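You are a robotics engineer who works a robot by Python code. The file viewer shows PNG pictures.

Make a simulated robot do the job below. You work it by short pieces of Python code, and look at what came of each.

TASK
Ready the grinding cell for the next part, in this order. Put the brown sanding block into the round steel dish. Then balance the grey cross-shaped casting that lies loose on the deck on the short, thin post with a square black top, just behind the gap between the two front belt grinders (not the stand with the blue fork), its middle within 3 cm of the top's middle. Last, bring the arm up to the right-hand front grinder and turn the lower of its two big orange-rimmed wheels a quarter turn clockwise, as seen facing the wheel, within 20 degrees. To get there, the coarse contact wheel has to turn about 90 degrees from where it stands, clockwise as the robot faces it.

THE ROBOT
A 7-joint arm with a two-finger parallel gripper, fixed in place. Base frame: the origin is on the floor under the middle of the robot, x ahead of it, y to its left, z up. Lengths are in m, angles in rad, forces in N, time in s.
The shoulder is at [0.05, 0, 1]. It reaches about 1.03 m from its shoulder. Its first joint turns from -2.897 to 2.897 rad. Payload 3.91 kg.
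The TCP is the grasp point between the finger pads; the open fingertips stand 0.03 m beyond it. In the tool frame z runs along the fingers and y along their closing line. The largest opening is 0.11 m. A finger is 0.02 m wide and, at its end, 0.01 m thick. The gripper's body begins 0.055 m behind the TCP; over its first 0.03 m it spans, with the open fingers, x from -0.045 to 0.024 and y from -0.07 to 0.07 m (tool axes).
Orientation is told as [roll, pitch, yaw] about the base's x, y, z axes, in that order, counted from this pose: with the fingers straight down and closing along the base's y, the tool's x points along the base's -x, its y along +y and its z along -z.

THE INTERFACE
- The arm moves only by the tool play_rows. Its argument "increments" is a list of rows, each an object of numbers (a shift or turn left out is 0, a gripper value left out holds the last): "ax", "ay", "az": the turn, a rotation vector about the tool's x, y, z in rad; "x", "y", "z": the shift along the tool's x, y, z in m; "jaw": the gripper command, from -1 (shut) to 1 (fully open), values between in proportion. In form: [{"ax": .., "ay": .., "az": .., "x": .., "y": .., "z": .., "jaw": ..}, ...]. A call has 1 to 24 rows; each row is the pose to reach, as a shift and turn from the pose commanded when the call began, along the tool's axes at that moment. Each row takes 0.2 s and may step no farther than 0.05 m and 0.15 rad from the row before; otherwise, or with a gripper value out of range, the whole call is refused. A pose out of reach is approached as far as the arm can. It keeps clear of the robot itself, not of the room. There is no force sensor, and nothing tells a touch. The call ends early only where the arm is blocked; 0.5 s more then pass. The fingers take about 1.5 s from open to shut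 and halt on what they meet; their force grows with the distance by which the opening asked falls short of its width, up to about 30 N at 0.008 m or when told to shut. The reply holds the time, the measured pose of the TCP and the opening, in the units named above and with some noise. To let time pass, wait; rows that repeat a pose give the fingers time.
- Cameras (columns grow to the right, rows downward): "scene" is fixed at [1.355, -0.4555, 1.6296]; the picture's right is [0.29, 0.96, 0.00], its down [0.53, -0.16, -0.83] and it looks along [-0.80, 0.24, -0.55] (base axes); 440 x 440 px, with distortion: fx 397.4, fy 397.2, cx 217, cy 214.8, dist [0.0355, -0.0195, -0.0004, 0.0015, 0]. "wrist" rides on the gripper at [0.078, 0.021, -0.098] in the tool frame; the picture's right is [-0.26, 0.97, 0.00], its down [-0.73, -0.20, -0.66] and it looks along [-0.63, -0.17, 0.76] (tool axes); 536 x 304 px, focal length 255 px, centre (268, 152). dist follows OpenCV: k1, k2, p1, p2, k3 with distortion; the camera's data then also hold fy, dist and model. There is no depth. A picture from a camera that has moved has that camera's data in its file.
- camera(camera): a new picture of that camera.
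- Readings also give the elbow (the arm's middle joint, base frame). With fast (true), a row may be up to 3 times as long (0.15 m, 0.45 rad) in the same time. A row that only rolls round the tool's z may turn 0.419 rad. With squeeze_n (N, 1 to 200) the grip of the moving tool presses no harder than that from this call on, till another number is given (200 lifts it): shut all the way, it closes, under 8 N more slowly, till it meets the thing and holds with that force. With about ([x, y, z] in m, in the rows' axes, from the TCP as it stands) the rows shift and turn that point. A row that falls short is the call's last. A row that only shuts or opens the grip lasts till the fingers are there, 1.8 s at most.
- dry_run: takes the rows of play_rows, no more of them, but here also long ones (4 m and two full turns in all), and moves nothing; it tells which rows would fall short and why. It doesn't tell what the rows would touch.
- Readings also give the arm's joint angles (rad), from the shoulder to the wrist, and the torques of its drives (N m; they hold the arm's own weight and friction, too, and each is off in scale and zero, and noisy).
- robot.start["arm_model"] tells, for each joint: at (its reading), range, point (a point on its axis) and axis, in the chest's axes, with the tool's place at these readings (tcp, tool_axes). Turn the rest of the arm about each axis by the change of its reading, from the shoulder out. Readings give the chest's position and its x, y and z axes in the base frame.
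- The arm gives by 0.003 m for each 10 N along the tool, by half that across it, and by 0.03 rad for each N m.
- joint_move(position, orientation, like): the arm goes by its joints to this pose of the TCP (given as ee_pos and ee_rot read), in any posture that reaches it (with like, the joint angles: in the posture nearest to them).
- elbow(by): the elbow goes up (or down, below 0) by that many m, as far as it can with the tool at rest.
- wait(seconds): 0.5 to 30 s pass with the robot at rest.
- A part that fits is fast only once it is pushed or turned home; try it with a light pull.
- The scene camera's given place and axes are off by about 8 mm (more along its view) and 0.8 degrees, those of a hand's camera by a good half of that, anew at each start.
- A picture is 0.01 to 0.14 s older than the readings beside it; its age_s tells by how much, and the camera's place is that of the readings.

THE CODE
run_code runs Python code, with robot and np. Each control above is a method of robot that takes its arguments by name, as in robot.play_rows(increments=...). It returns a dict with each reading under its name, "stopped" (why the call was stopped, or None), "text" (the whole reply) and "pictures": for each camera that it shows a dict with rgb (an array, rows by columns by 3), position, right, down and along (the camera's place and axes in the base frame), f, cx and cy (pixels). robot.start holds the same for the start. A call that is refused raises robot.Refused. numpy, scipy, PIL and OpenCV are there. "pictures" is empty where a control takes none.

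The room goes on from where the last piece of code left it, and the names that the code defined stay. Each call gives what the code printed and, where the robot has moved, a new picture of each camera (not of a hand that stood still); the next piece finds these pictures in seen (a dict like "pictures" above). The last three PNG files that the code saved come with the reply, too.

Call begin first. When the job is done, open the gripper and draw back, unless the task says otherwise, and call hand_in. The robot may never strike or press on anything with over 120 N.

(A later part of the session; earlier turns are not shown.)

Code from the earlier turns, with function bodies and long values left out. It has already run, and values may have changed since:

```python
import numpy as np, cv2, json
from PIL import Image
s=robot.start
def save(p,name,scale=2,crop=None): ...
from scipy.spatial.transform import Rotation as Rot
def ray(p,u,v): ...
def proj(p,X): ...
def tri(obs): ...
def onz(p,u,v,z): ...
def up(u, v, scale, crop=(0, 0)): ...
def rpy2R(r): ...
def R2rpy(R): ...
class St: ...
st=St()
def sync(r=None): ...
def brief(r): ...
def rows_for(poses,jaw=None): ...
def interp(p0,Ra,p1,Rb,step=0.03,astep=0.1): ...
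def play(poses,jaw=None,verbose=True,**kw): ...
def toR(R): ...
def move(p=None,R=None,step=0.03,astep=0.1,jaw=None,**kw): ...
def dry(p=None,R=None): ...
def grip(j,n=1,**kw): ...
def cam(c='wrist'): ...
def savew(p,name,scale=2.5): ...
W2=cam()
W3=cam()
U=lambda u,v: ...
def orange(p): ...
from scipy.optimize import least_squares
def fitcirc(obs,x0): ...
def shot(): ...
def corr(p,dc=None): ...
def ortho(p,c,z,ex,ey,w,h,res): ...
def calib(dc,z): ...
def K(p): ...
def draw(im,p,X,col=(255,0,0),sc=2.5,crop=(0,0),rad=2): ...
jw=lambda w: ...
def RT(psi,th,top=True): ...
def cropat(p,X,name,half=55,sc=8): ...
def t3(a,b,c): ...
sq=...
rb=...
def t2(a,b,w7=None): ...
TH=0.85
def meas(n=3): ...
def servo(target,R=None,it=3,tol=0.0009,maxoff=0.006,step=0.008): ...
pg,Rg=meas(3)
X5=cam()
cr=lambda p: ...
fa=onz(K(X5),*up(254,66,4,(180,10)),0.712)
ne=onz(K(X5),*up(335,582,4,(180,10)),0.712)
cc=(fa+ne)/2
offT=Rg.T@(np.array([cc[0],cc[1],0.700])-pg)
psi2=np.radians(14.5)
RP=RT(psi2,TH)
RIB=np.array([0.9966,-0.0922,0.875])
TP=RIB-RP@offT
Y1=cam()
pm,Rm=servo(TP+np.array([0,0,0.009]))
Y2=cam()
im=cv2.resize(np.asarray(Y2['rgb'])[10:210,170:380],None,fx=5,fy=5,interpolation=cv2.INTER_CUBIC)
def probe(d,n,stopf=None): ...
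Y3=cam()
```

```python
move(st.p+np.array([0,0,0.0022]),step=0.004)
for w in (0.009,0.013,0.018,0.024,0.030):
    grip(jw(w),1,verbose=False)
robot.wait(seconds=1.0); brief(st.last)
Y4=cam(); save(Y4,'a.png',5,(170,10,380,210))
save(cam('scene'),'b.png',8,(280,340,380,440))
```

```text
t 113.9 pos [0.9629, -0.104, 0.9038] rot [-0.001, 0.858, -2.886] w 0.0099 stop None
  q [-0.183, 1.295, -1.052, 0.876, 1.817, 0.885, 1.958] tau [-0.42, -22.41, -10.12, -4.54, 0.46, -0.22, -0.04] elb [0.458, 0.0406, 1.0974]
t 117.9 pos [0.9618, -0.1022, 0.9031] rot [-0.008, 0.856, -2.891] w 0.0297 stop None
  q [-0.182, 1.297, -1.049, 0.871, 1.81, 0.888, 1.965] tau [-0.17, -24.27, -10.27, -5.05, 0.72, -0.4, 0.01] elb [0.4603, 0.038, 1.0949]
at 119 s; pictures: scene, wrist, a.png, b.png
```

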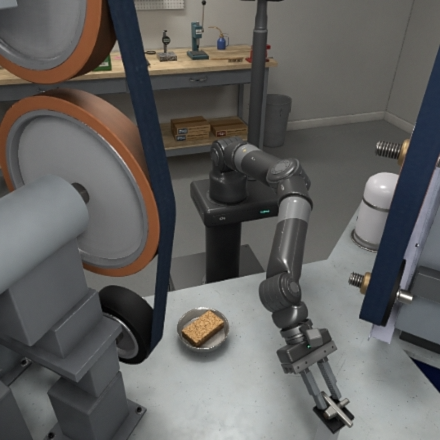

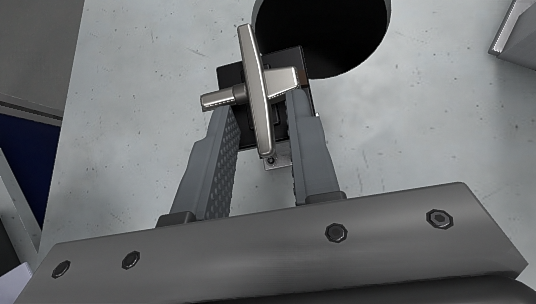

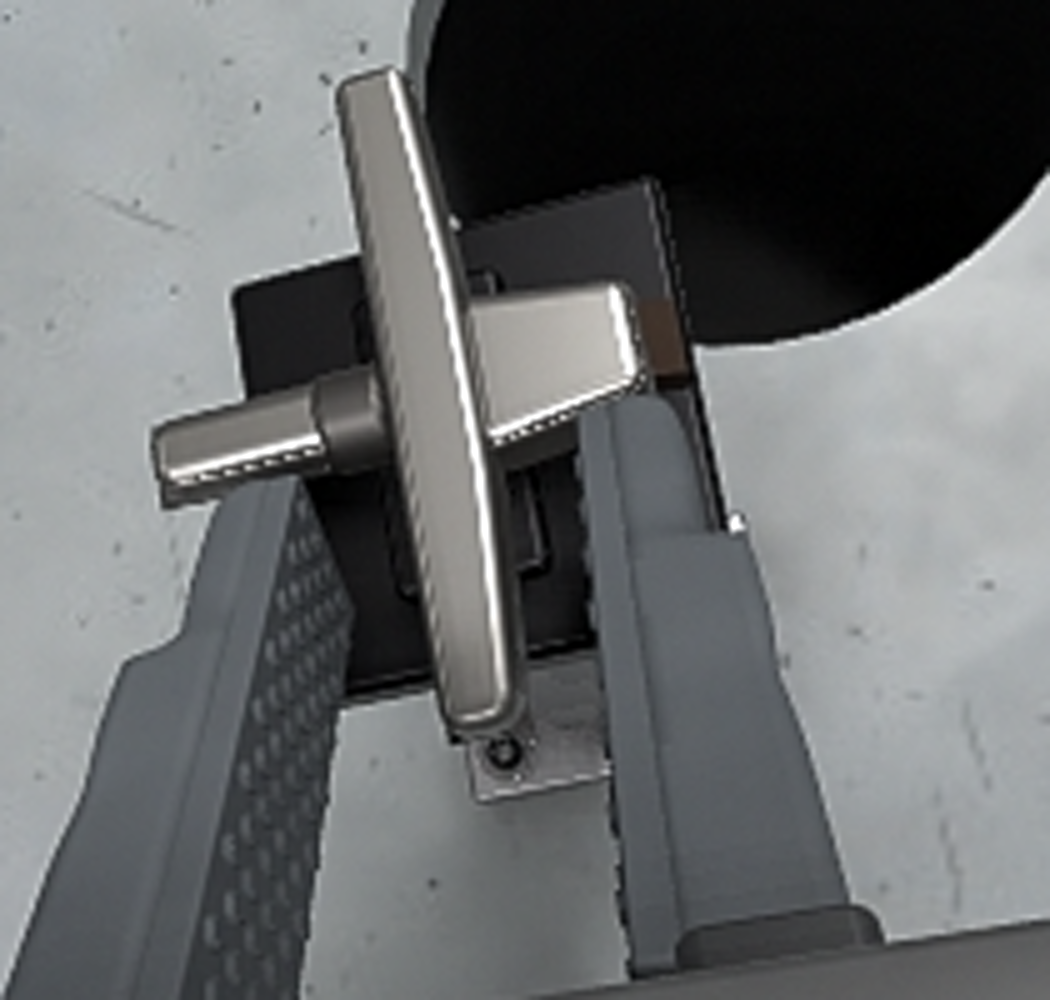

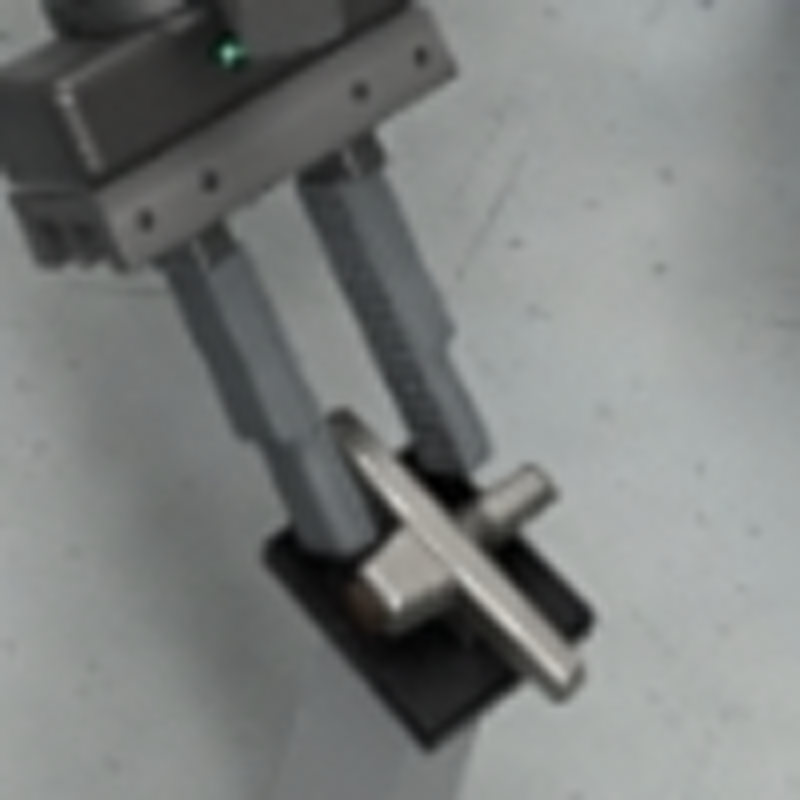

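```python
move(st.p-0.06*st.R[:,2],step=0.008); robot.wait(seconds=1.5)
Y5=cam(); cropat(Y5,RIB,'a.png',65,7)
save(cam('scene'),'b.png',8,(280,340,380,440))
move([0.78,-0.11,0.98],step=0.025,jaw=1.0)
```

```text
t 120.9 pos [0.9167, -0.1121, 0.944] rot [-0.008, 0.856, -2.891] w 0.0297 stop None
  q [-0.262, 1.169, -1.068, 1.114, 1.82, 0.948, 1.836] tau [0.15, -22.68, -12.08, -5.59, 0.69, -0.18, 0.0] elb [0.4406, 0.0695, 1.1474]
a.png (197, 0)
t 124.1 pos [0.7807, -0.1067, 0.9808] rot [-0.002, 0.856, -2.891] w 0.1099 stop None
  q [-0.492, 0.913, -1.152, 1.665, 1.847, 1.004, 1.534] tau [0.16, -17.36, -12.47, -5.48, 0.79, 0.26, 0.05] elb [0.3693, 0.1293, 1.2437]
at 124 s; pictures: scene, wrist, a.png, b.png
```

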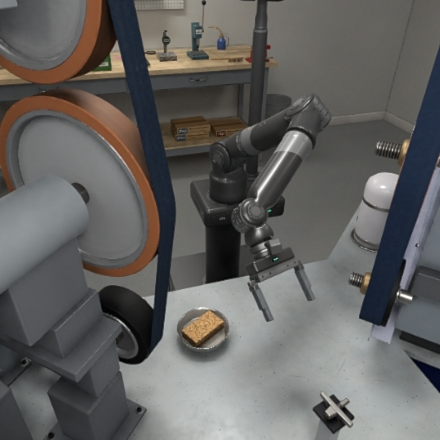

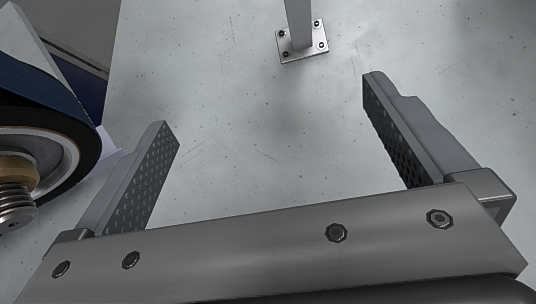

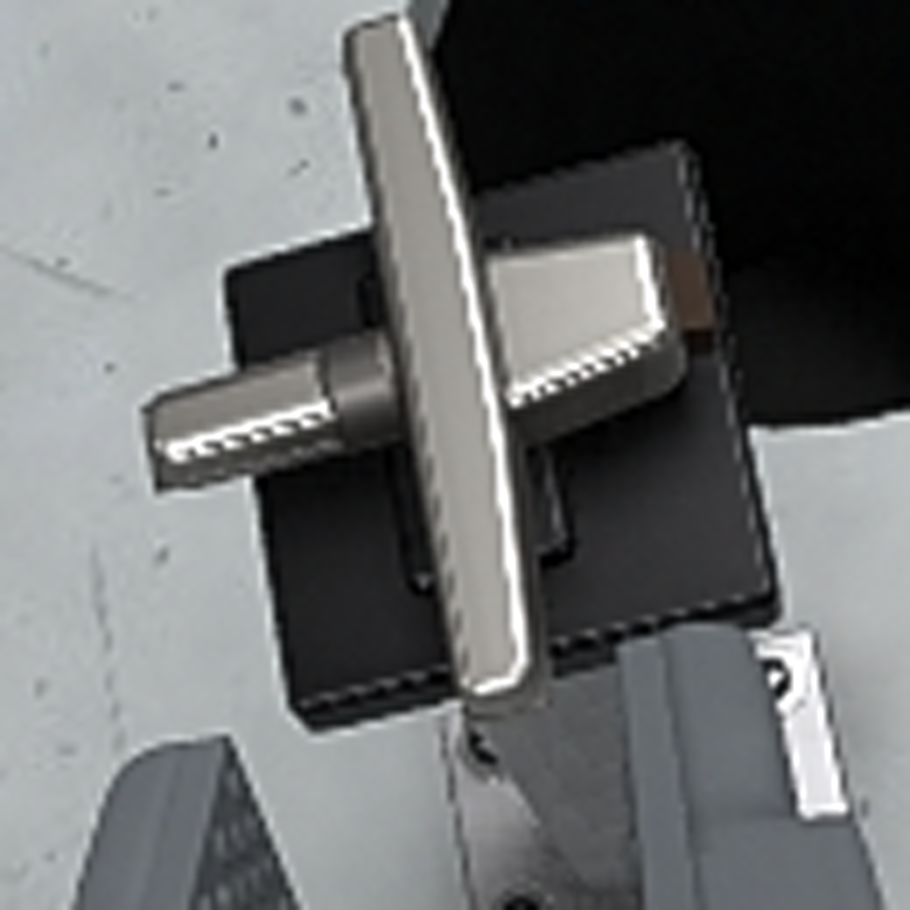

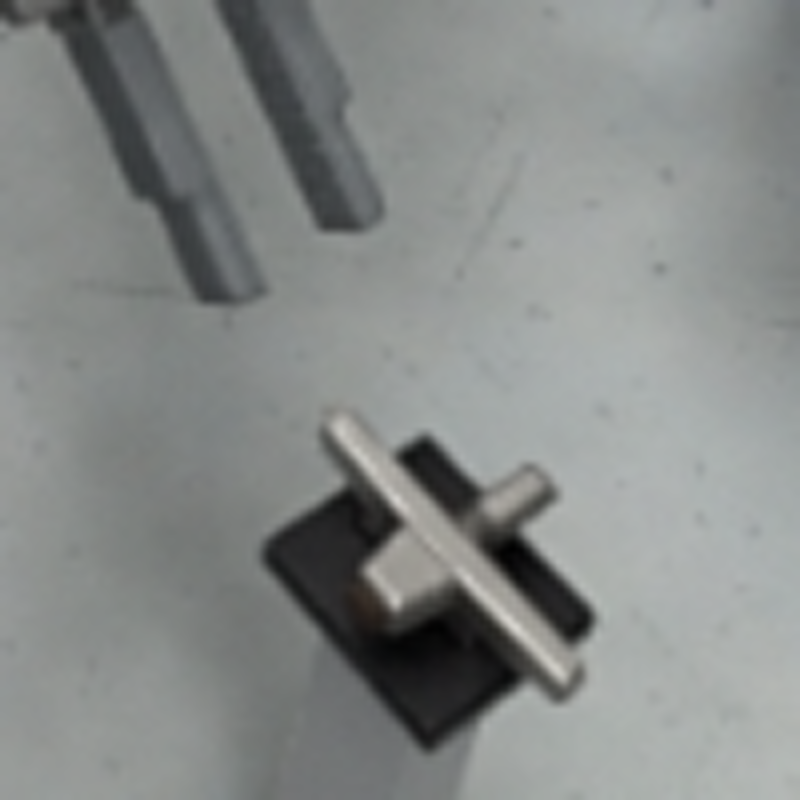

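```python
move([0.55,-0.12,1.05],RT(0.0,0.85),verbose=False)
AX=np.array([np.cos(-np.pi/4),np.sin(-np.pi/4),0]); LAT=np.array([-AX[1],AX[0],0]); TIP=np.array([0.608,-0.44,1.27])
move([0.50,-0.20,1.15],RT(-0.5,1.3))
dry(TIP-0.17*AX+np.array([0,0,0.02]),RT(-np.pi/4,2.0))
move(TIP-0.17*AX+np.array([0,0,0.02]),RT(-np.pi/4,2.0)); robot.wait(seconds=0.5)
H1=cam(); savew(H1,'a.png')
```

```text
t 128.9 pos [0.4992, -0.1984, 1.1504] rot [0.005, 1.301, 2.649] w 0.1099 stop None
  q [-1.225, 0.782, -2.035, 2.433, 2.279, 0.719, 1.356] tau [0.58, -6.58, -9.08, -6.64, 0.9, 0.47, -0.02] elb [0.1779, 0.2529, 1.3101]
would fall short: row 1 (row 1: joint 5 at its end (1 is at the shoulder); short by 0.017 m and 0.07 rad; another posture of the arm reaches the last pose)
t 132.3 pos [0.4879, -0.3116, 1.2829] rot [-3.137, 1.185, -0.773] w 0.1099 stop None
  q [-0.077, 1.983, -2.557, 2.302, 2.861, 1.178, 2.515] tau [-0.59, -16.12, -8.17, -0.62, 0.7, -0.97, -0.02] elb [0.4506, 0.0072, 0.8631]
at 133 s; pictures: scene, wrist, a.png
```

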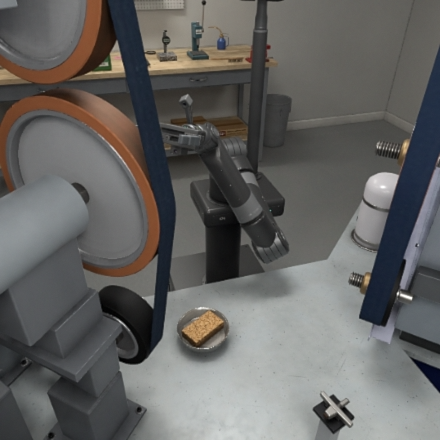

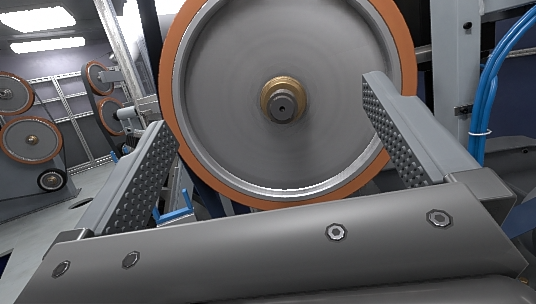

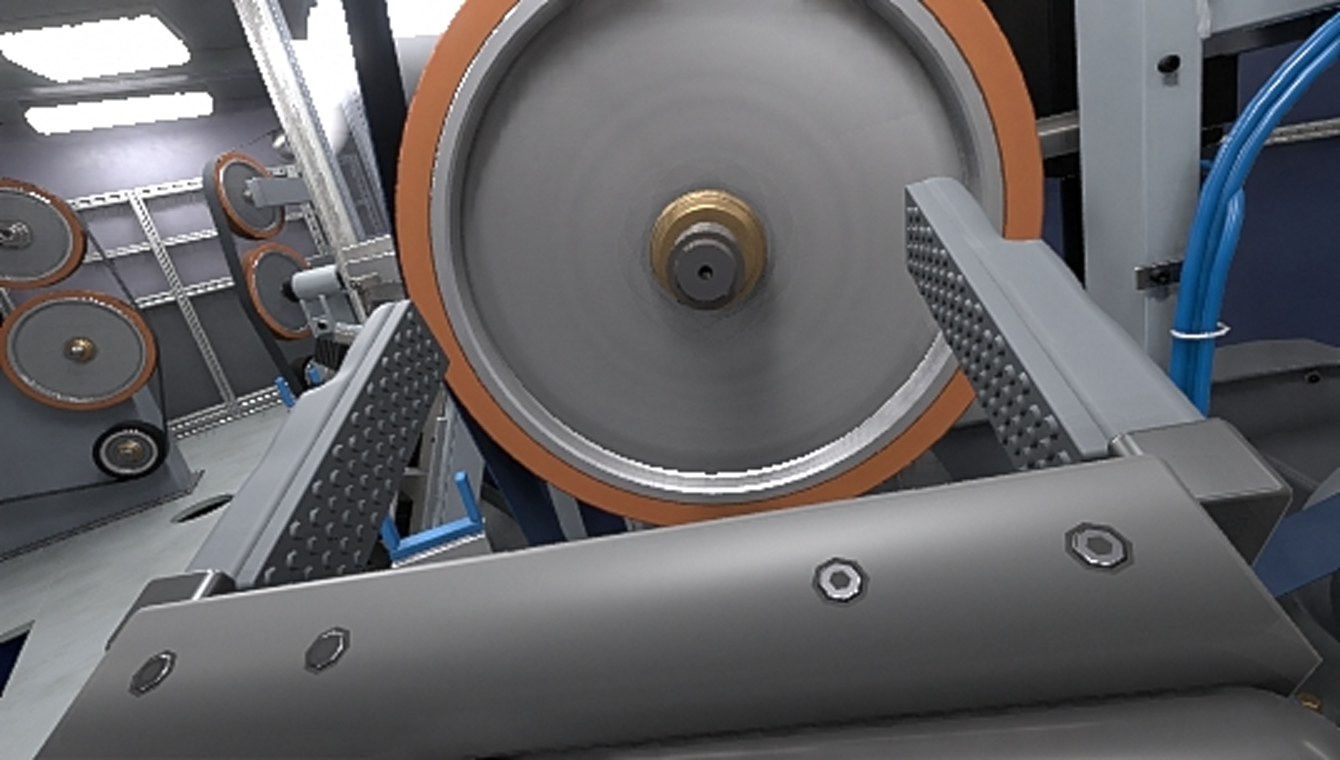

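```python
sync(robot.wait(seconds=0.5)); print(st.p)
am=s['arm_model']; q0=np.array(am['at']); AP=np.array(am['point'])+[0,0,1.0]; AA=np.array(am['axis']); AA/=np.linalg.norm(AA,axis=1)[:,None]; QR=np.array(am['range'])
def fk(q):
    R=np.eye(3); t=np.zeros(3); pts=[]
    for i in range(7):
        pts.append(R@AP[i]+t)
        Ri=Rot.from_rotvec(AA[i]*(q[i]-q0[i])).as_matrix(); t=t+R@(AP[i]-Ri@AP[i]); R=R@Ri
    return R@(np.array(am['tcp'])+[0,0,1.0])+t, R@np.array(am['tool_axes']).T, np.array(pts)
print(fk(st.last['joint angles'])[0],fk(st.last['joint angles'])[2][3])
def avgshot(n=8,c='wrist'):
    ps=[cam(c) for i in range(n)]; p=dict(ps[-1]); p['rgbf']=np.mean([np.asarray(x['rgb'],np.float32) for x in ps],0); p['rgb']=np.clip(p['rgbf']+.5,0,255).astype('uint8')
    for k in ('position','right','down','along'): p[k]=np.mean([x[k] for x in ps],0)
    return p
H1=avgshot(10)
def enh(p,box,sc=4,g=14,s1=0.7,s2=5):
    x=p['rgbf'].mean(2); h=cv2.GaussianBlur(x,(0,0),s1)-cv2.GaussianBlur(x,(0,0),s2)
    h=np.clip(128+g*h,0,255).astype('uint8')[box[1]:box[3],box[0]:box[2]]
    return cv2.resize(h,None,fx=sc,fy=sc,interpolation=cv2.INTER_CUBIC)
Image.fromarray(enh(H1,(150,0,430,220),4,25)).save('a.png')
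save(H1,'b.png',12,(250,65,320,135))
print(tri([(K(H1),*U(705,272)),(K(W2),*U(538,257)),(K(W3),*U(424,502))]))
```

```text
[ 0.488  -0.3116  1.2827]
[ 0.4886 -0.3109  1.2828] [0.4486 0.0089 0.8623]
(array([ 0.61  , -0.4329,  1.2712]), [0.0024, 0.0025, 0.0003])
at 133 s; pictures: scene, wrist, a.png, b.png
```

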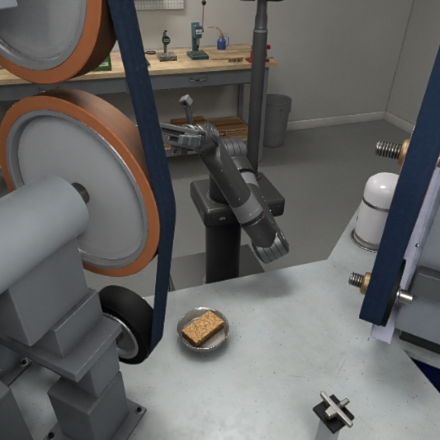

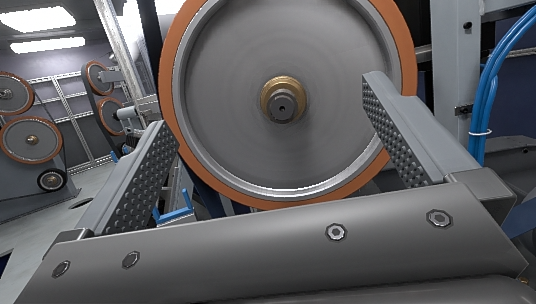

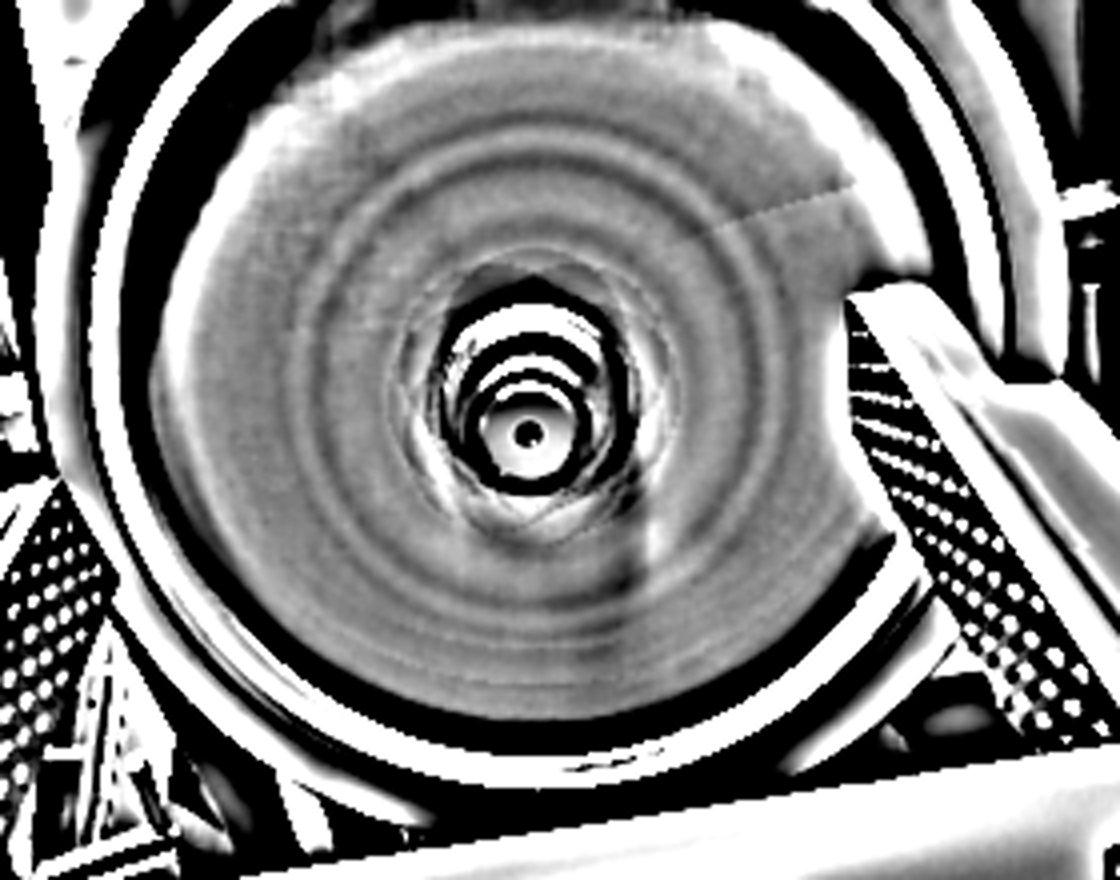

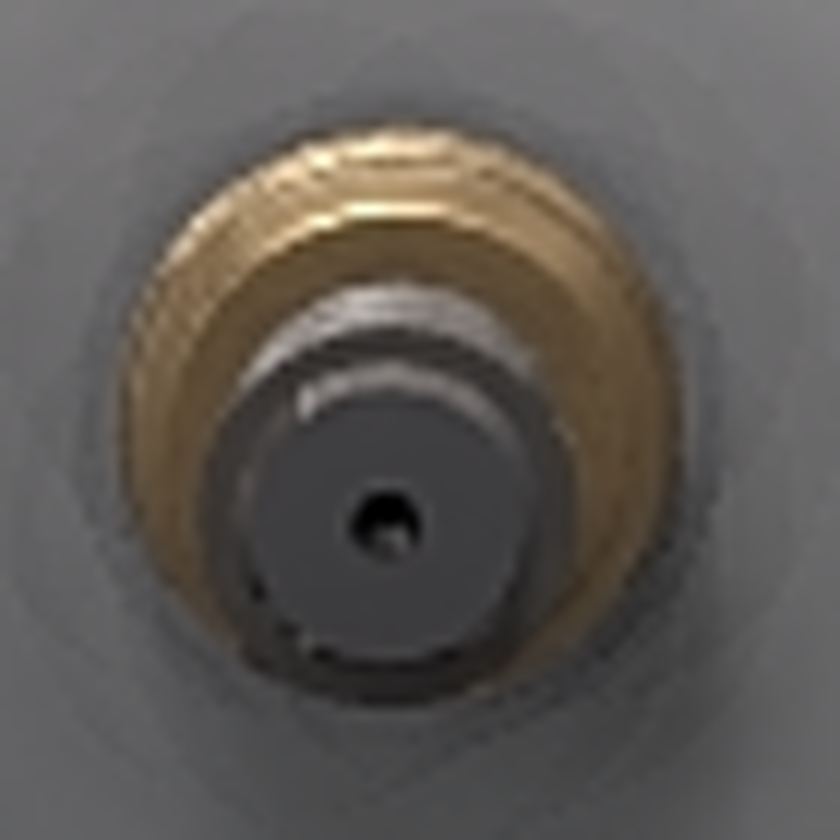

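```python
def ik(p,R,qs,w=0.02):
    qs=np.array(qs,float)
    def f(q):
        a,b,_=fk(q); return np.r_[(a-p)*10,Rot.from_matrix(b.T@R).as_rotvec()*3,w*(q-qs)]
    o=least_squares(f,np.clip(qs,QR[:,0]+.01,QR[:,1]-.01),bounds=(QR[:,0],QR[:,1])); return o.x,np.abs(o.fun[:6]).max()
qc=np.array(st.last['joint angles'])
pA=np.array([0.45,-0.25,1.25])
for nm,R,qs in [('below',RT(-np.pi/4,1.2,False),[0.5,-0.2,0,2.0,0,0.2,0]),('top',RT(-np.pi/4,1.57,True),[0.5,-0.2,0,2.0,2.6,0.4,0.5])]:
    q,e=ik(pA,R,qs); print(nm,q,e)
    for t in np.linspace(0,1,9):
        a,b,P=fk(qc+(q-qc)*t); print(round(t,2),a,'elb',P[3],'wr',P[5])
```

```text
below [ 1.2346 -0.4459  0.5904  2.2254  0.0156  0.1055  0.2442] 0.0004371301720305503
0.0 [ 0.4886 -0.3109  1.2828] elb [0.4486 0.0089 0.8623] wr [ 0.3533 -0.1778  1.2051]
0.12 [ 0.2515 -0.5241  1.1877] elb [ 0.4655 -0.0691  0.9768] wr [ 0.2295 -0.3203  1.1835]
0.25 [ 0.0869 -0.5647  1.005 ] elb [ 0.4381 -0.1395  1.0894] wr [ 0.1261 -0.3921  1.1084]
0.38 [ 0.0623 -0.5149  0.8526] elb [ 0.3753 -0.1857  1.1944] wr [ 0.089  -0.4143  1.0293]
0.5 [ 0.1335 -0.4599  0.7975] elb [ 0.2896 -0.1959  1.2869] wr [ 0.1181 -0.415   0.9969]
0.62 [ 0.2306 -0.4322  0.8416] elb [ 0.1955 -0.1635  1.3609] wr [ 0.1795 -0.4019  1.0378]
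0.75 [ 0.3157 -0.4159  0.9595] elb [ 0.1091 -0.0881  1.4085] wr [ 0.2368 -0.3581  1.1396]
0.88 [ 0.384  -0.3679  1.1161] elb [0.0466 0.0222 1.4215] wr [ 0.2775 -0.2618  1.2555]
1.0 [ 0.45 -0.25  1.25] elb [0.0208 0.1502 1.3934] wr [ 0.3148 -0.115   1.3243]
top [ 1.7069 -0.6714  0.9046  2.3977  2.8623  0.4528  0.7671] 0.0005103011852038549
0.0 [ 0.4886 -0.3109  1.2828] elb [0.4486 0.0089 0.8623] wr [ 0.3533 -0.1778  1.2051]
0.12 [ 0.237  -0.5262  1.2259] elb [ 0.461  -0.0944  0.9873] wr [ 0.1966 -0.3318  1.1751]
0.25 [ 0.0434 -0.5916  1.0734] elb [ 0.4142 -0.1829  1.1094] wr [ 0.0697 -0.3886  1.0856]
0.38 [-0.0044 -0.5819  0.9303] elb [ 0.3254 -0.2306  1.2214] wr [ 0.0296 -0.3935  1.0035]
0.5 [ 0.0659 -0.5689  0.8884] elb [ 0.219  -0.2218  1.3168] wr [ 0.0612 -0.3894  0.9873]
0.62 [ 0.1733 -0.5559  0.9725] elb [ 0.1224 -0.1528  1.3867] wr [ 0.1163 -0.376   1.0526]
0.75 [ 0.2674 -0.4994  1.1265] elb [ 0.0625 -0.0341  1.4205] wr [ 0.1679 -0.3239  1.1627]
0.88 [ 0.3544 -0.381   1.2479] elb [0.0586 0.1078 1.408 ] wr [ 0.2256 -0.2215  1.2492]
1.0 [ 0.45 -0.25  1.25] elb [0.1137 0.2356 1.3443] wr [ 0.305  -0.105   1.2502]
at 133 s; pictures: none, as the robot has not moved
```

```python
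TIP=np.array([0.610,-0.434,1.271])
dry([0.485,-0.305,1.28],RT(-np.pi/4,1.65))
move([0.485,-0.305,1.28],RT(-np.pi/4,1.65),astep=0.06)
r=robot.elbow(by=0.15); st.last=r; brief(r)
r=robot.elbow(by=0.15); st.last=r; brief(r)
```

```text
every row is in reach
t 135.5 pos [0.4875, -0.3048, 1.2802] rot [3.13, 1.488, -0.796] w 0.1099 stop None
  q [-0.258, 1.723, -2.485, 2.25, 2.501, 1.367, 2.351] tau [-0.59, -15.25, -10.25, -2.27, 0.96, -1.21, 0.06] elb [0.4624, 0.0887, 0.9683]
t 136.8 pos [0.4875, -0.3049, 1.28] rot [3.119, 1.486, -0.807] w 0.1099 stop None
  q [-0.618, 1.354, -2.217, 2.25, 2.436, 1.028, 1.902] tau [-0.04, -12.63, -13.53, -4.58, 0.99, -0.58, 0.05] elb [0.401, 0.209, 1.116]
t 138.2 pos [0.488, -0.3042, 1.2797] rot [3.129, 1.488, -0.799] w 0.1099 stop None
  q [-0.899, 0.955, -2.075, 2.25, 2.56, 0.721, 1.388] tau [0.37, -9.2, -12.61, -6.86, 0.77, 0.4, 0.04] elb [0.2857, 0.2421, 1.2557]
at 138 s; pictures: scene, wrist
```

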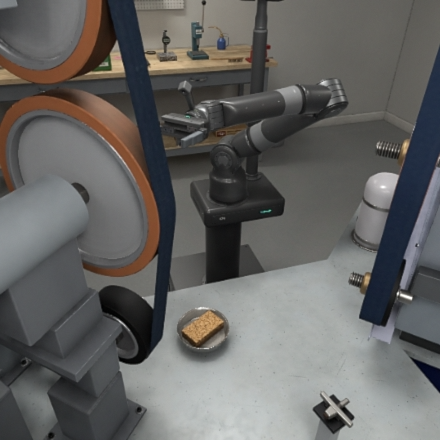

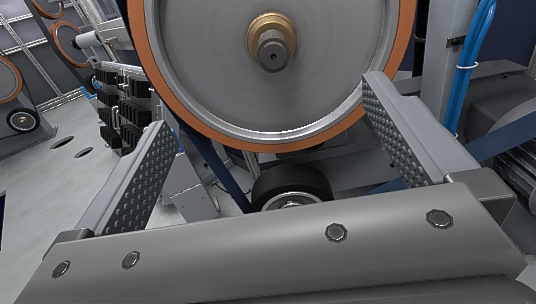

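```python
def RW(roll,ax=None):
    ax=AX if ax is None else ax
    return RT(np.arctan2(ax[1],ax[0]),np.arccos(-ax[2]))@Rot.from_rotvec([0,0,roll]).as_matrix()
def safe(p,R,**kw):
    r=robot.dry_run(increments=rows_for([(np.array(p,float),R)]))
    if 'every row is in reach' not in r['text']: print('NOT MOVED',r['text']); return False
    move(p,R,**kw); return True
safe(TIP-0.075*AX,RW(0),step=0.02); robot.wait(seconds=0.5); H2=avgshot(8)
safe(TIP-0.075*AX,RW(-np.pi/2)); robot.wait(seconds=0.5); H3=avgshot(8)
safe(TIP-0.075*AX,RW(-np.pi)); robot.wait(seconds=0.5); H4=avgshot(8)
savew(H2,'a.png');savew(H3,'b.png');savew(H4,'c.png')
```

```text
t 139.9 pos [0.5594, -0.3817, 1.2712] rot [1.078, 1.568, -2.848] w 0.1099 stop None
  q [-0.634, 0.862, -1.827, 1.993, 2.522, 0.639, 1.417] tau [-0.72, -10.58, -13.86, -6.26, 0.75, 0.38, -0.04] elb [0.3258, 0.1536, 1.2826]
t 144.0 pos [0.5603, -0.3809, 1.271] rot [1.57, -0.005, -2.361] w 0.1099 stop None
  q [-0.389, 1.393, -2.131, 1.993, 2.438, 1.018, 0.494] tau [-1.4, -16.1, -15.32, -2.88, 0.93, -0.82, 0.1] elb [0.4418, 0.1229, 1.0964]
t 148.0 pos [0.5598, -0.3815, 1.2713] rot [-0.928, -1.567, 0.145] w 0.1099 stop None
  q [-0.291, 1.527, -2.234, 1.99, 2.475, 1.131, -0.929] tau [-0.01, -16.12, -14.9, -1.53, 1.06, -0.82, 0.03] elb [0.4591, 0.0892, 1.0417]
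at 149 s; pictures: scene, wrist, a.png, b.png, c.png
```

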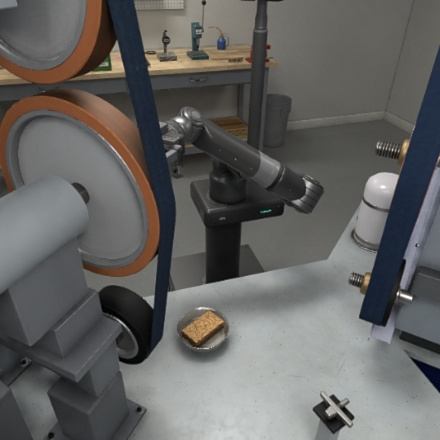

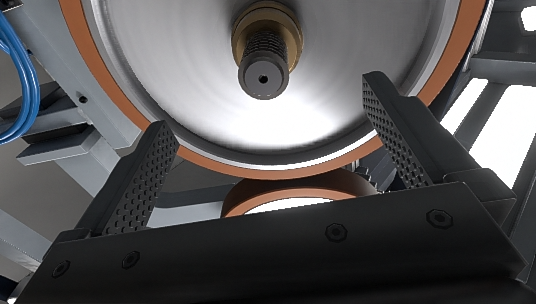

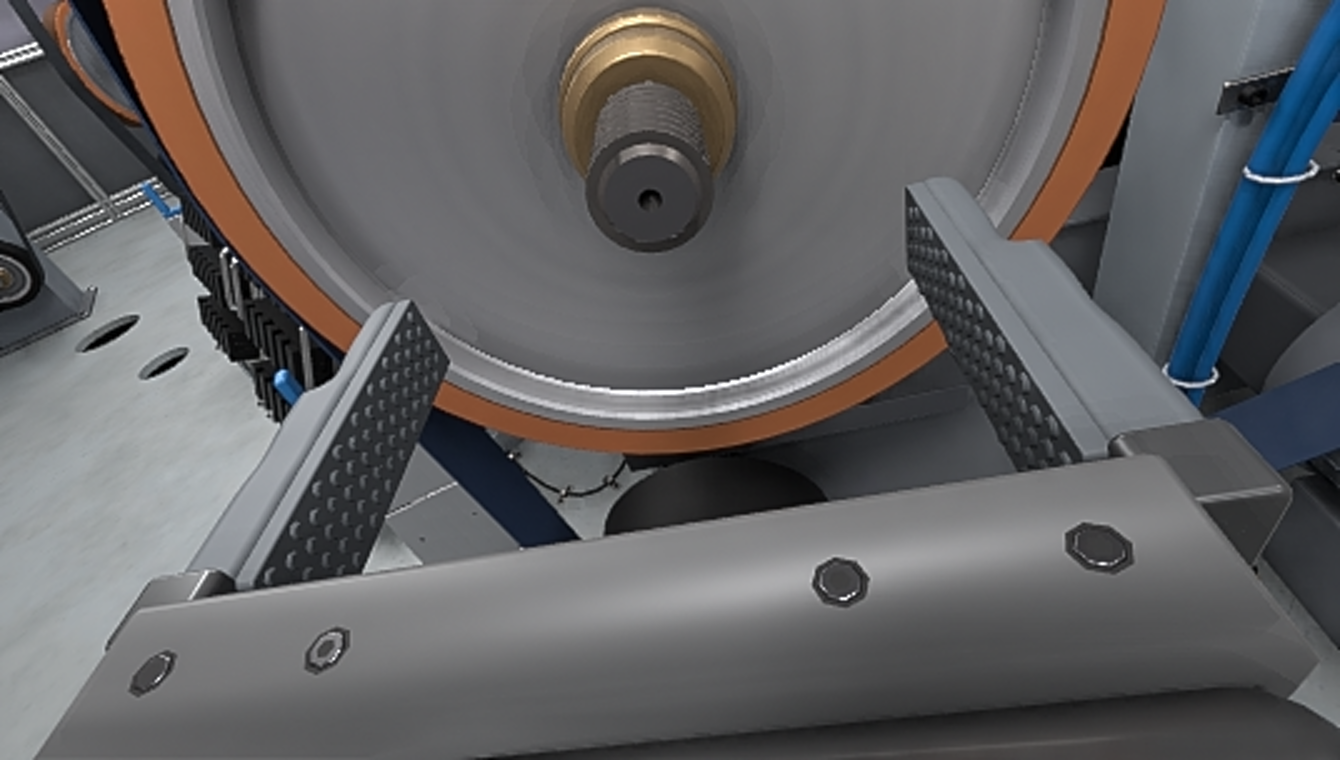

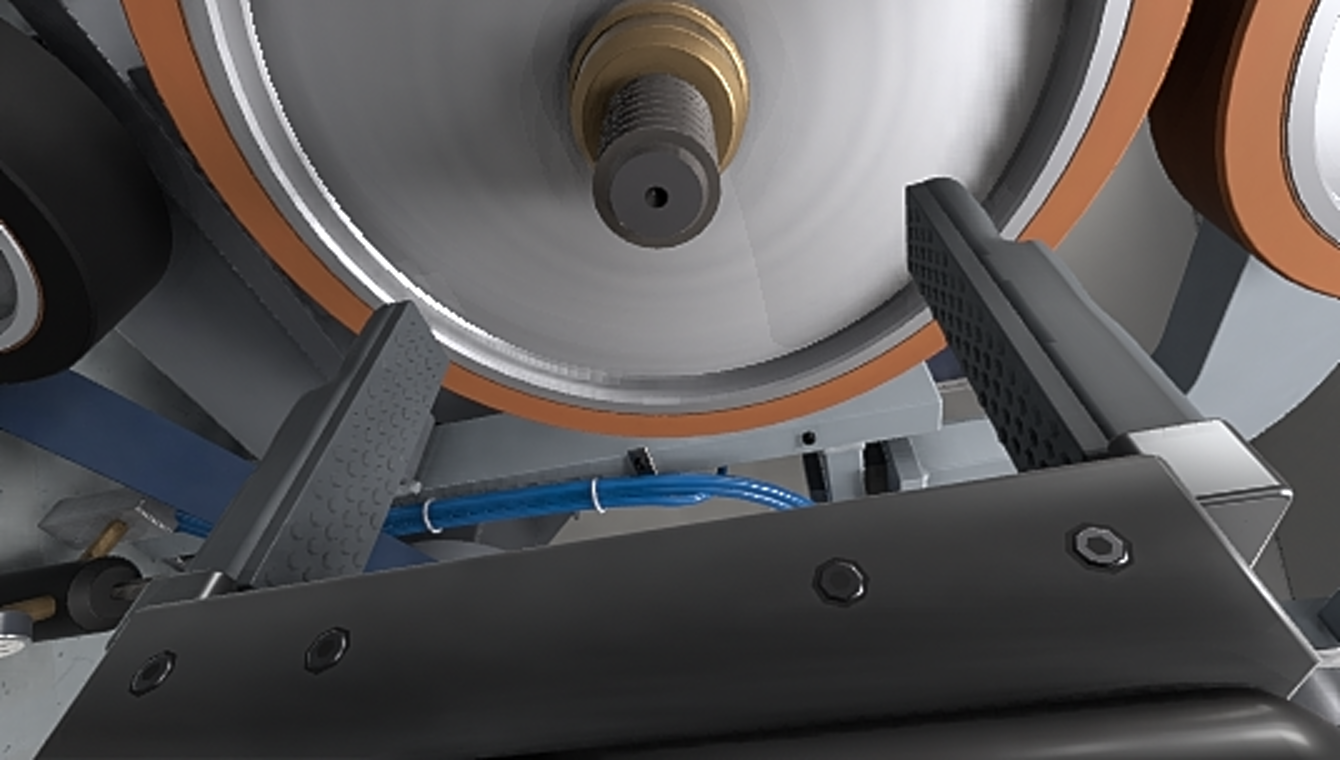

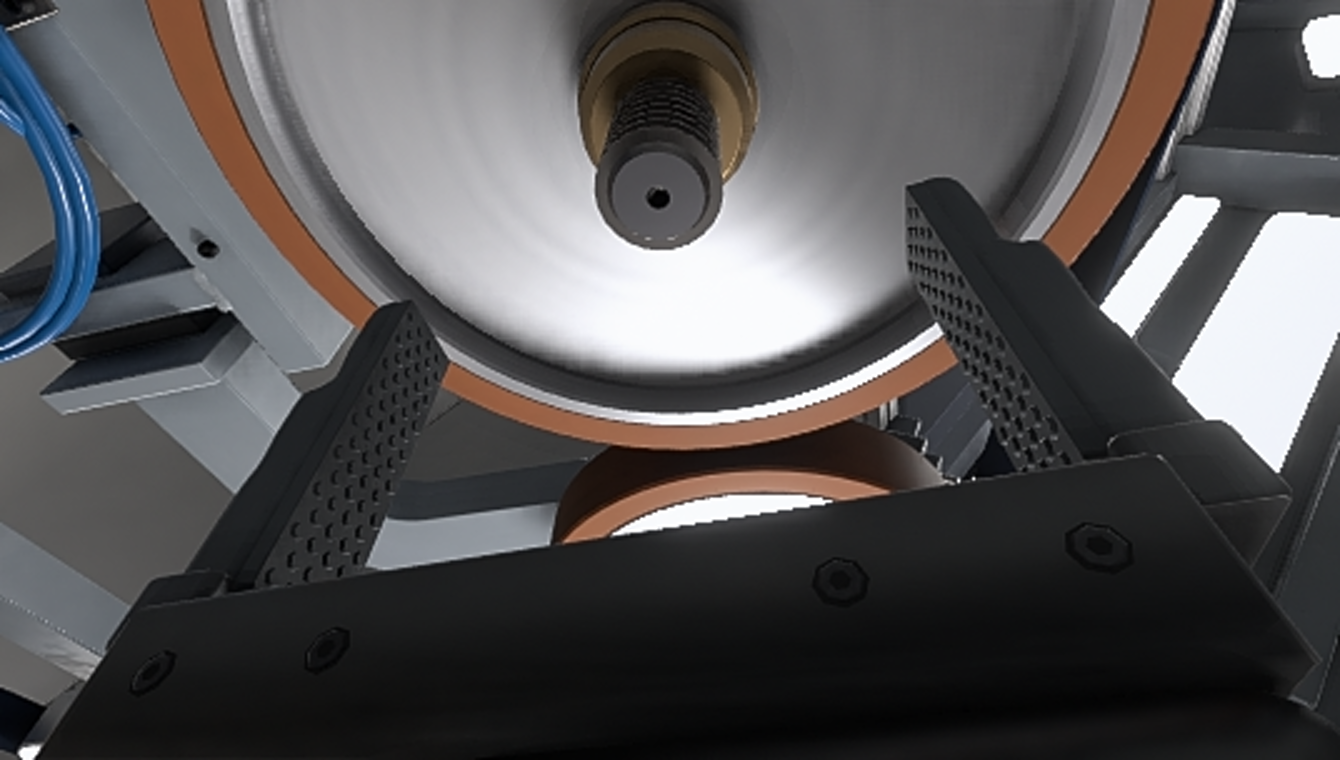

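```python
TIP,e=tri([(K(H2),*U(650,199)),(K(H3),*U(656,197)),(K(H4),*U(658,197))]); print('tip',TIP,e)
from scipy.ndimage import map_coordinates
def frame(ax):
    r=np.cross(ax,[0,0,1.]); r/=np.linalg.norm(r); u=np.cross(r,ax); return r,u   # right, up as seen facing the wheel
def onplane(p,u,v,c,n):
    o,d=ray(p,u,v); return o+d*((c-o)@n)/(d@n)
def edgepts(p,c,ax):
    r,u=frame(ax); im=np.asarray(p['rgb'],np.float32); f=(im[...,0]-im[...,2])/(im.sum(2)+10)
    out=[]
    for a in np.radians(np.arange(0,360,4)):
        rr=np.linspace(0.125,0.21,200); X=c+rr[:,None]*(np.cos(a)*r+np.sin(a)*u); uv=proj(K(p),X)
        ok=(uv[:,0]>1)&(uv[:,0]<534)&(uv[:,1]>1)&(uv[:,1]<302)
        if ok.sum()<190: continue
        v=map_coordinates(f,[uv[:,1],uv[:,0]],order=1); m=v>0.15
        if m.sum()<28 or m[0]: continue
        i=np.argmax(m); j=i+np.argmin(m[i:])
        if j>i+25: out.append((uv[i],uv[j]))
    return out
c=TIP+0.085*AX; ax=AX.copy()
for it in range(2):
    E=[(p,edgepts(p,c,ax)) for p in (H1,H2,H3,H4,W2,W3)]
    def f(x):
        n=np.array([np.cos(x[3])*np.cos(x[4]),np.sin(x[3])*np.cos(x[4]),np.sin(x[4])]); o=[]
        for p,e in E:
            for a,b in e:
                o.append(np.linalg.norm(onplane(K(p),*a,x[:3],n)-x[:3])-x[5]); o.append(np.linalg.norm(onplane(K(p),*b,x[:3],n)-x[:3])-x[6])
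        return np.array(o)*1000
    o=least_squares(f,np.r_[c,np.arctan2(ax[1],ax[0]),0,0.16,0.178],loss='cauchy',x_scale=0.01); x=o.x
    c=x[:3]; ax=np.array([np.cos(x[3])*np.cos(x[4]),np.sin(x[3])*np.cos(x[4]),np.sin(x[4])])
    print(x,np.degrees(x[3:5]),np.median(np.abs(o.fun)),[len(e) for _,e in E])
d=c-TIP; print('tip->centre',np.linalg.norm(d),d/np.linalg.norm(d),np.degrees(np.arctan2(d[1],d[0])))
WC=c.copy(); WA=ax.copy()
for p,a,b in ((H3,(593,190),(721,190)),(H4,(595,190),(723,190))):
    print('spindle dia',np.linalg.norm(onplane(K(p),*U(*a),TIP+0.004*ax,ax)-onplane(K(p),*U(*b),TIP+0.004*ax,ax)))
def wheelortho(p,depth=0.012,res=0.0004,N=950):
    r,u=frame(WA); gx,gy=np.meshgrid((np.arange(N)-N/2)*res,(np.arange(N)-N/2)*res)
    X=WC+depth*WA+gx[...,None]*r-gy[...,None]*u; uv=proj(K(p),X.reshape(-1,3)).reshape(N,N,2).astype(np.float32)
    return cv2.remap(p['rgbf'],uv[...,0],uv[...,1],cv2.INTER_CUBIC)
def hp(o,g=30,s1=1.2,s2=6):
    x=o.mean(2); return np.clip(128+g*(cv2.GaussianBlur(x,(0,0),s1)-cv2.GaussianBlur(x,(0,0),s2)),0,255).astype('uint8')
for p,n in ((H2,'a'),(H3,'b'),(H4,'c')): Image.fromarray(hp(wheelortho(p))).save(n+'.png')
```

```text
tip [ 0.6122 -0.4319  1.27  ] [0.0013, 0.0006, 0.0007]
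[ 0.6602 -0.4814  1.2724 -0.7241 -0.0207  0.1588  0.1784] [-41.4859  -1.1881] 1.0626933123327325 [50, 40, 38, 37, 82, 45]
[ 0.66   -0.4814  1.2724 -0.7233 -0.0191  0.1587  0.1783] [-41.4406  -1.094 ] 1.070508697338171 [50, 40, 38, 37, 81, 45]
tip->centre 0.06883655424066329 [ 0.6947 -0.7184  0.0353] -45.96040674606818
spindle dia 0.03645892651327937
spindle dia 0.03637163980969046
at 149 s; pictures: a.png, b.png, c.png
```

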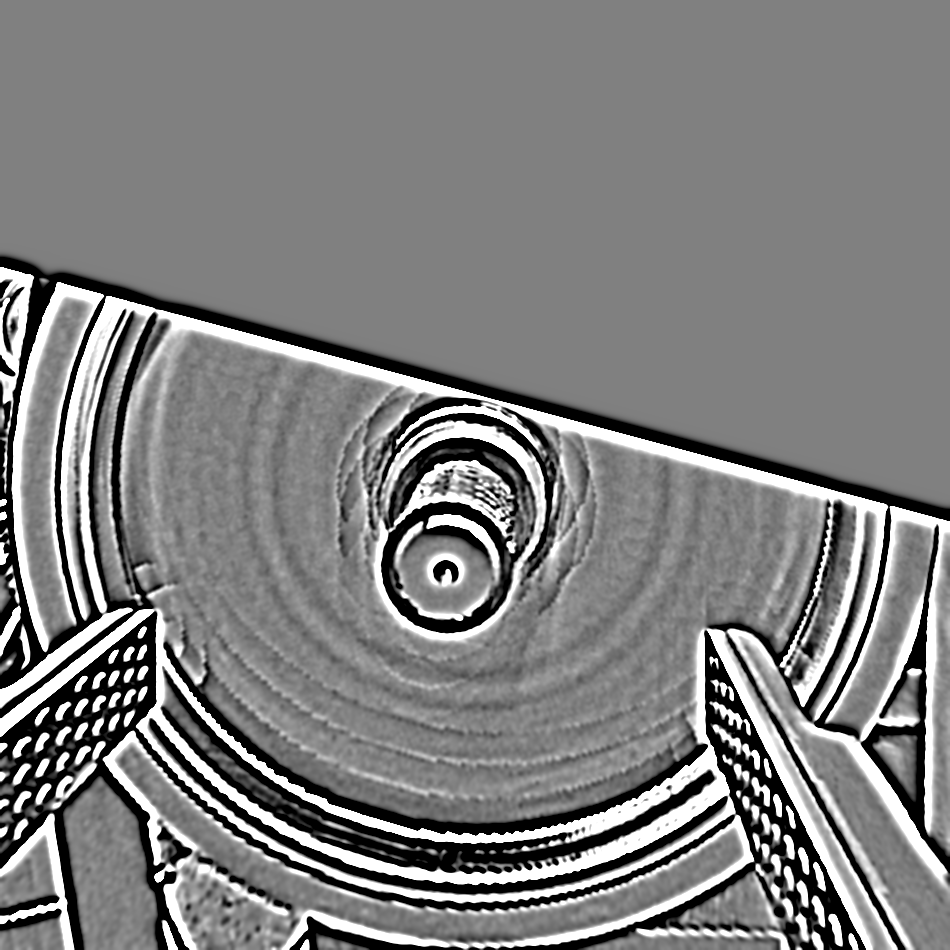

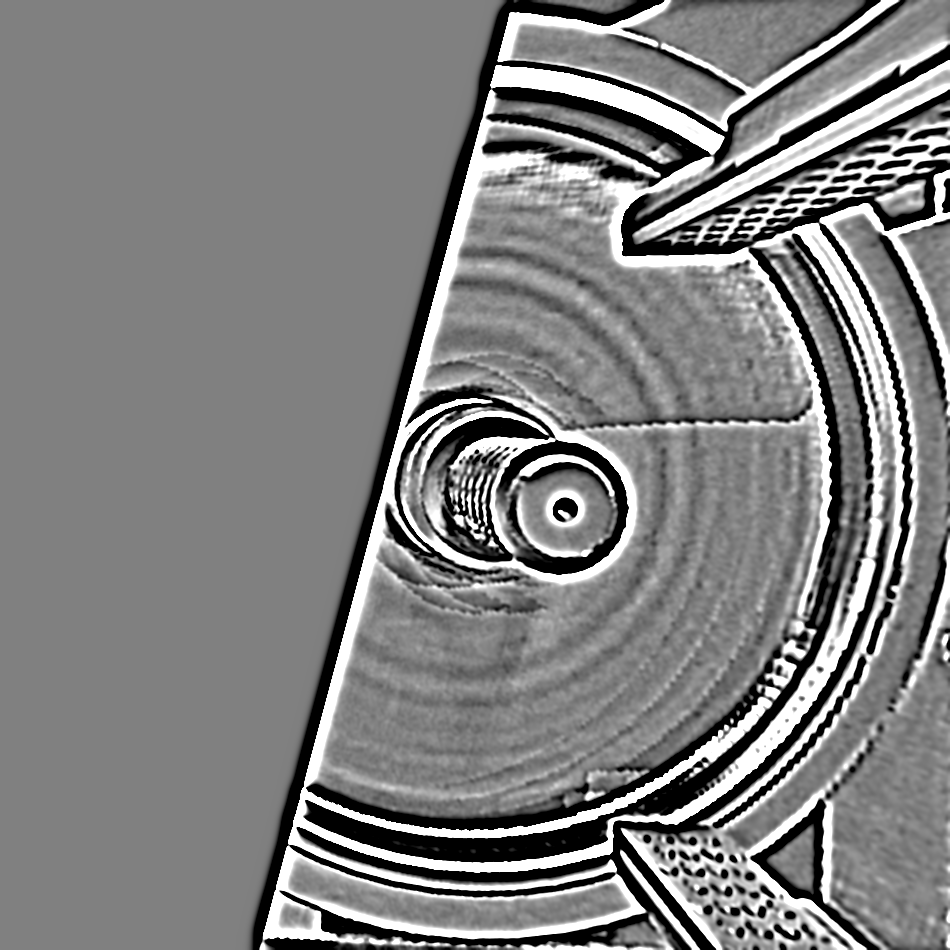

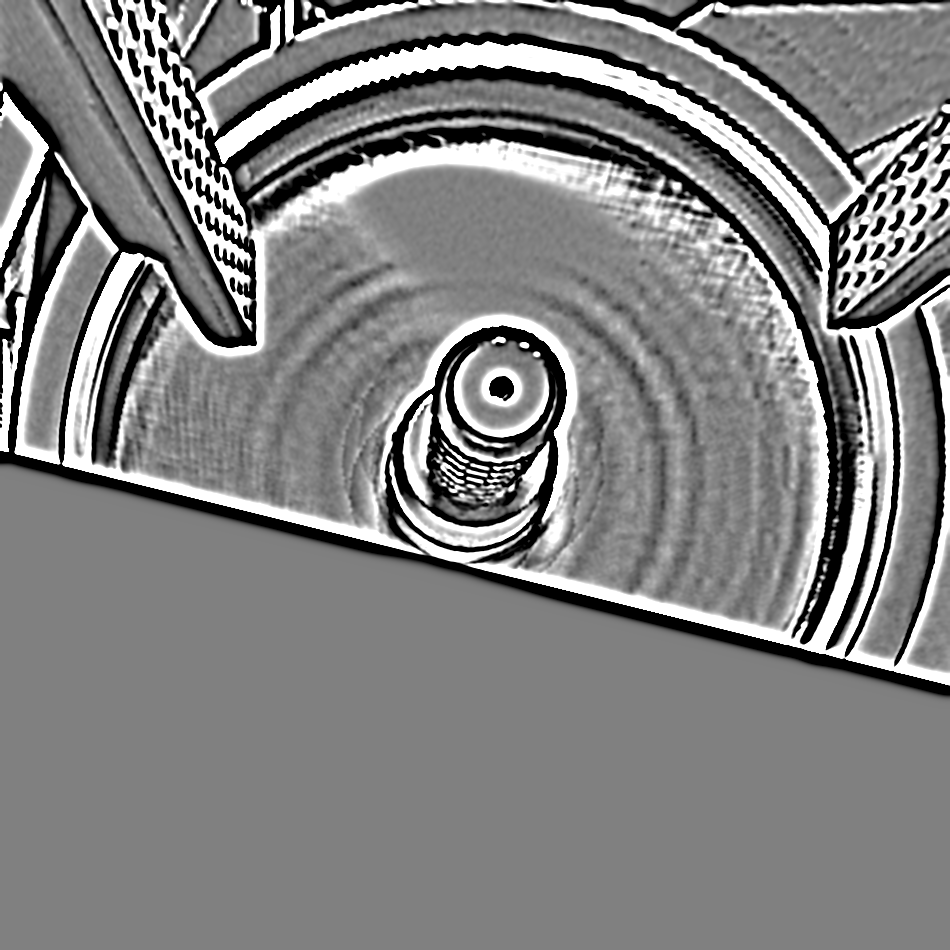

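```python
SC0=avgshot(30,'scene')
Image.fromarray(enh(SC0,(0,70,190,290),5,25,0.6,3)).save('a.png')
save(H3,'b.png',8,(205,0,325,110))
x=H3['rgbf']; 
def polar(p,r0,r1,depth,dr=0.0003,da=0.15,a0=-180,a1=180):
    r,u=frame(WA); A,Rr=np.meshgrid(np.radians(np.arange(a0,a1,da)),np.arange(r0,r1,dr))
    X=WC+depth*WA+(Rr*np.cos(A))[...,None]*r+(Rr*np.sin(A))[...,None]*u
    uv=proj(K(p),X.reshape(-1,3)).reshape(*A.shape,2).astype(np.float32)
    return cv2.remap(p['rgbf'],uv[...,0],uv[...,1],cv2.INTER_CUBIC)
def hpa(o,g=30,s1=1.5,s2=25):
    x=o.mean(2); return np.clip(128+g*(cv2.GaussianBlur(x,(0,0),s1)-cv2.GaussianBlur(x,(0,0),sigmaX=s2,sigmaY=s1)),0,255).astype('uint8')
Image.fromarray(np.vstack([hpa(polar(p,0.14,0.185,0,a0=-110,a1=110),40) for p in (H1,H2,H3,H4)])).save('c.png')
```

```text
at 149 s; pictures: a.png, b.png, c.png
```

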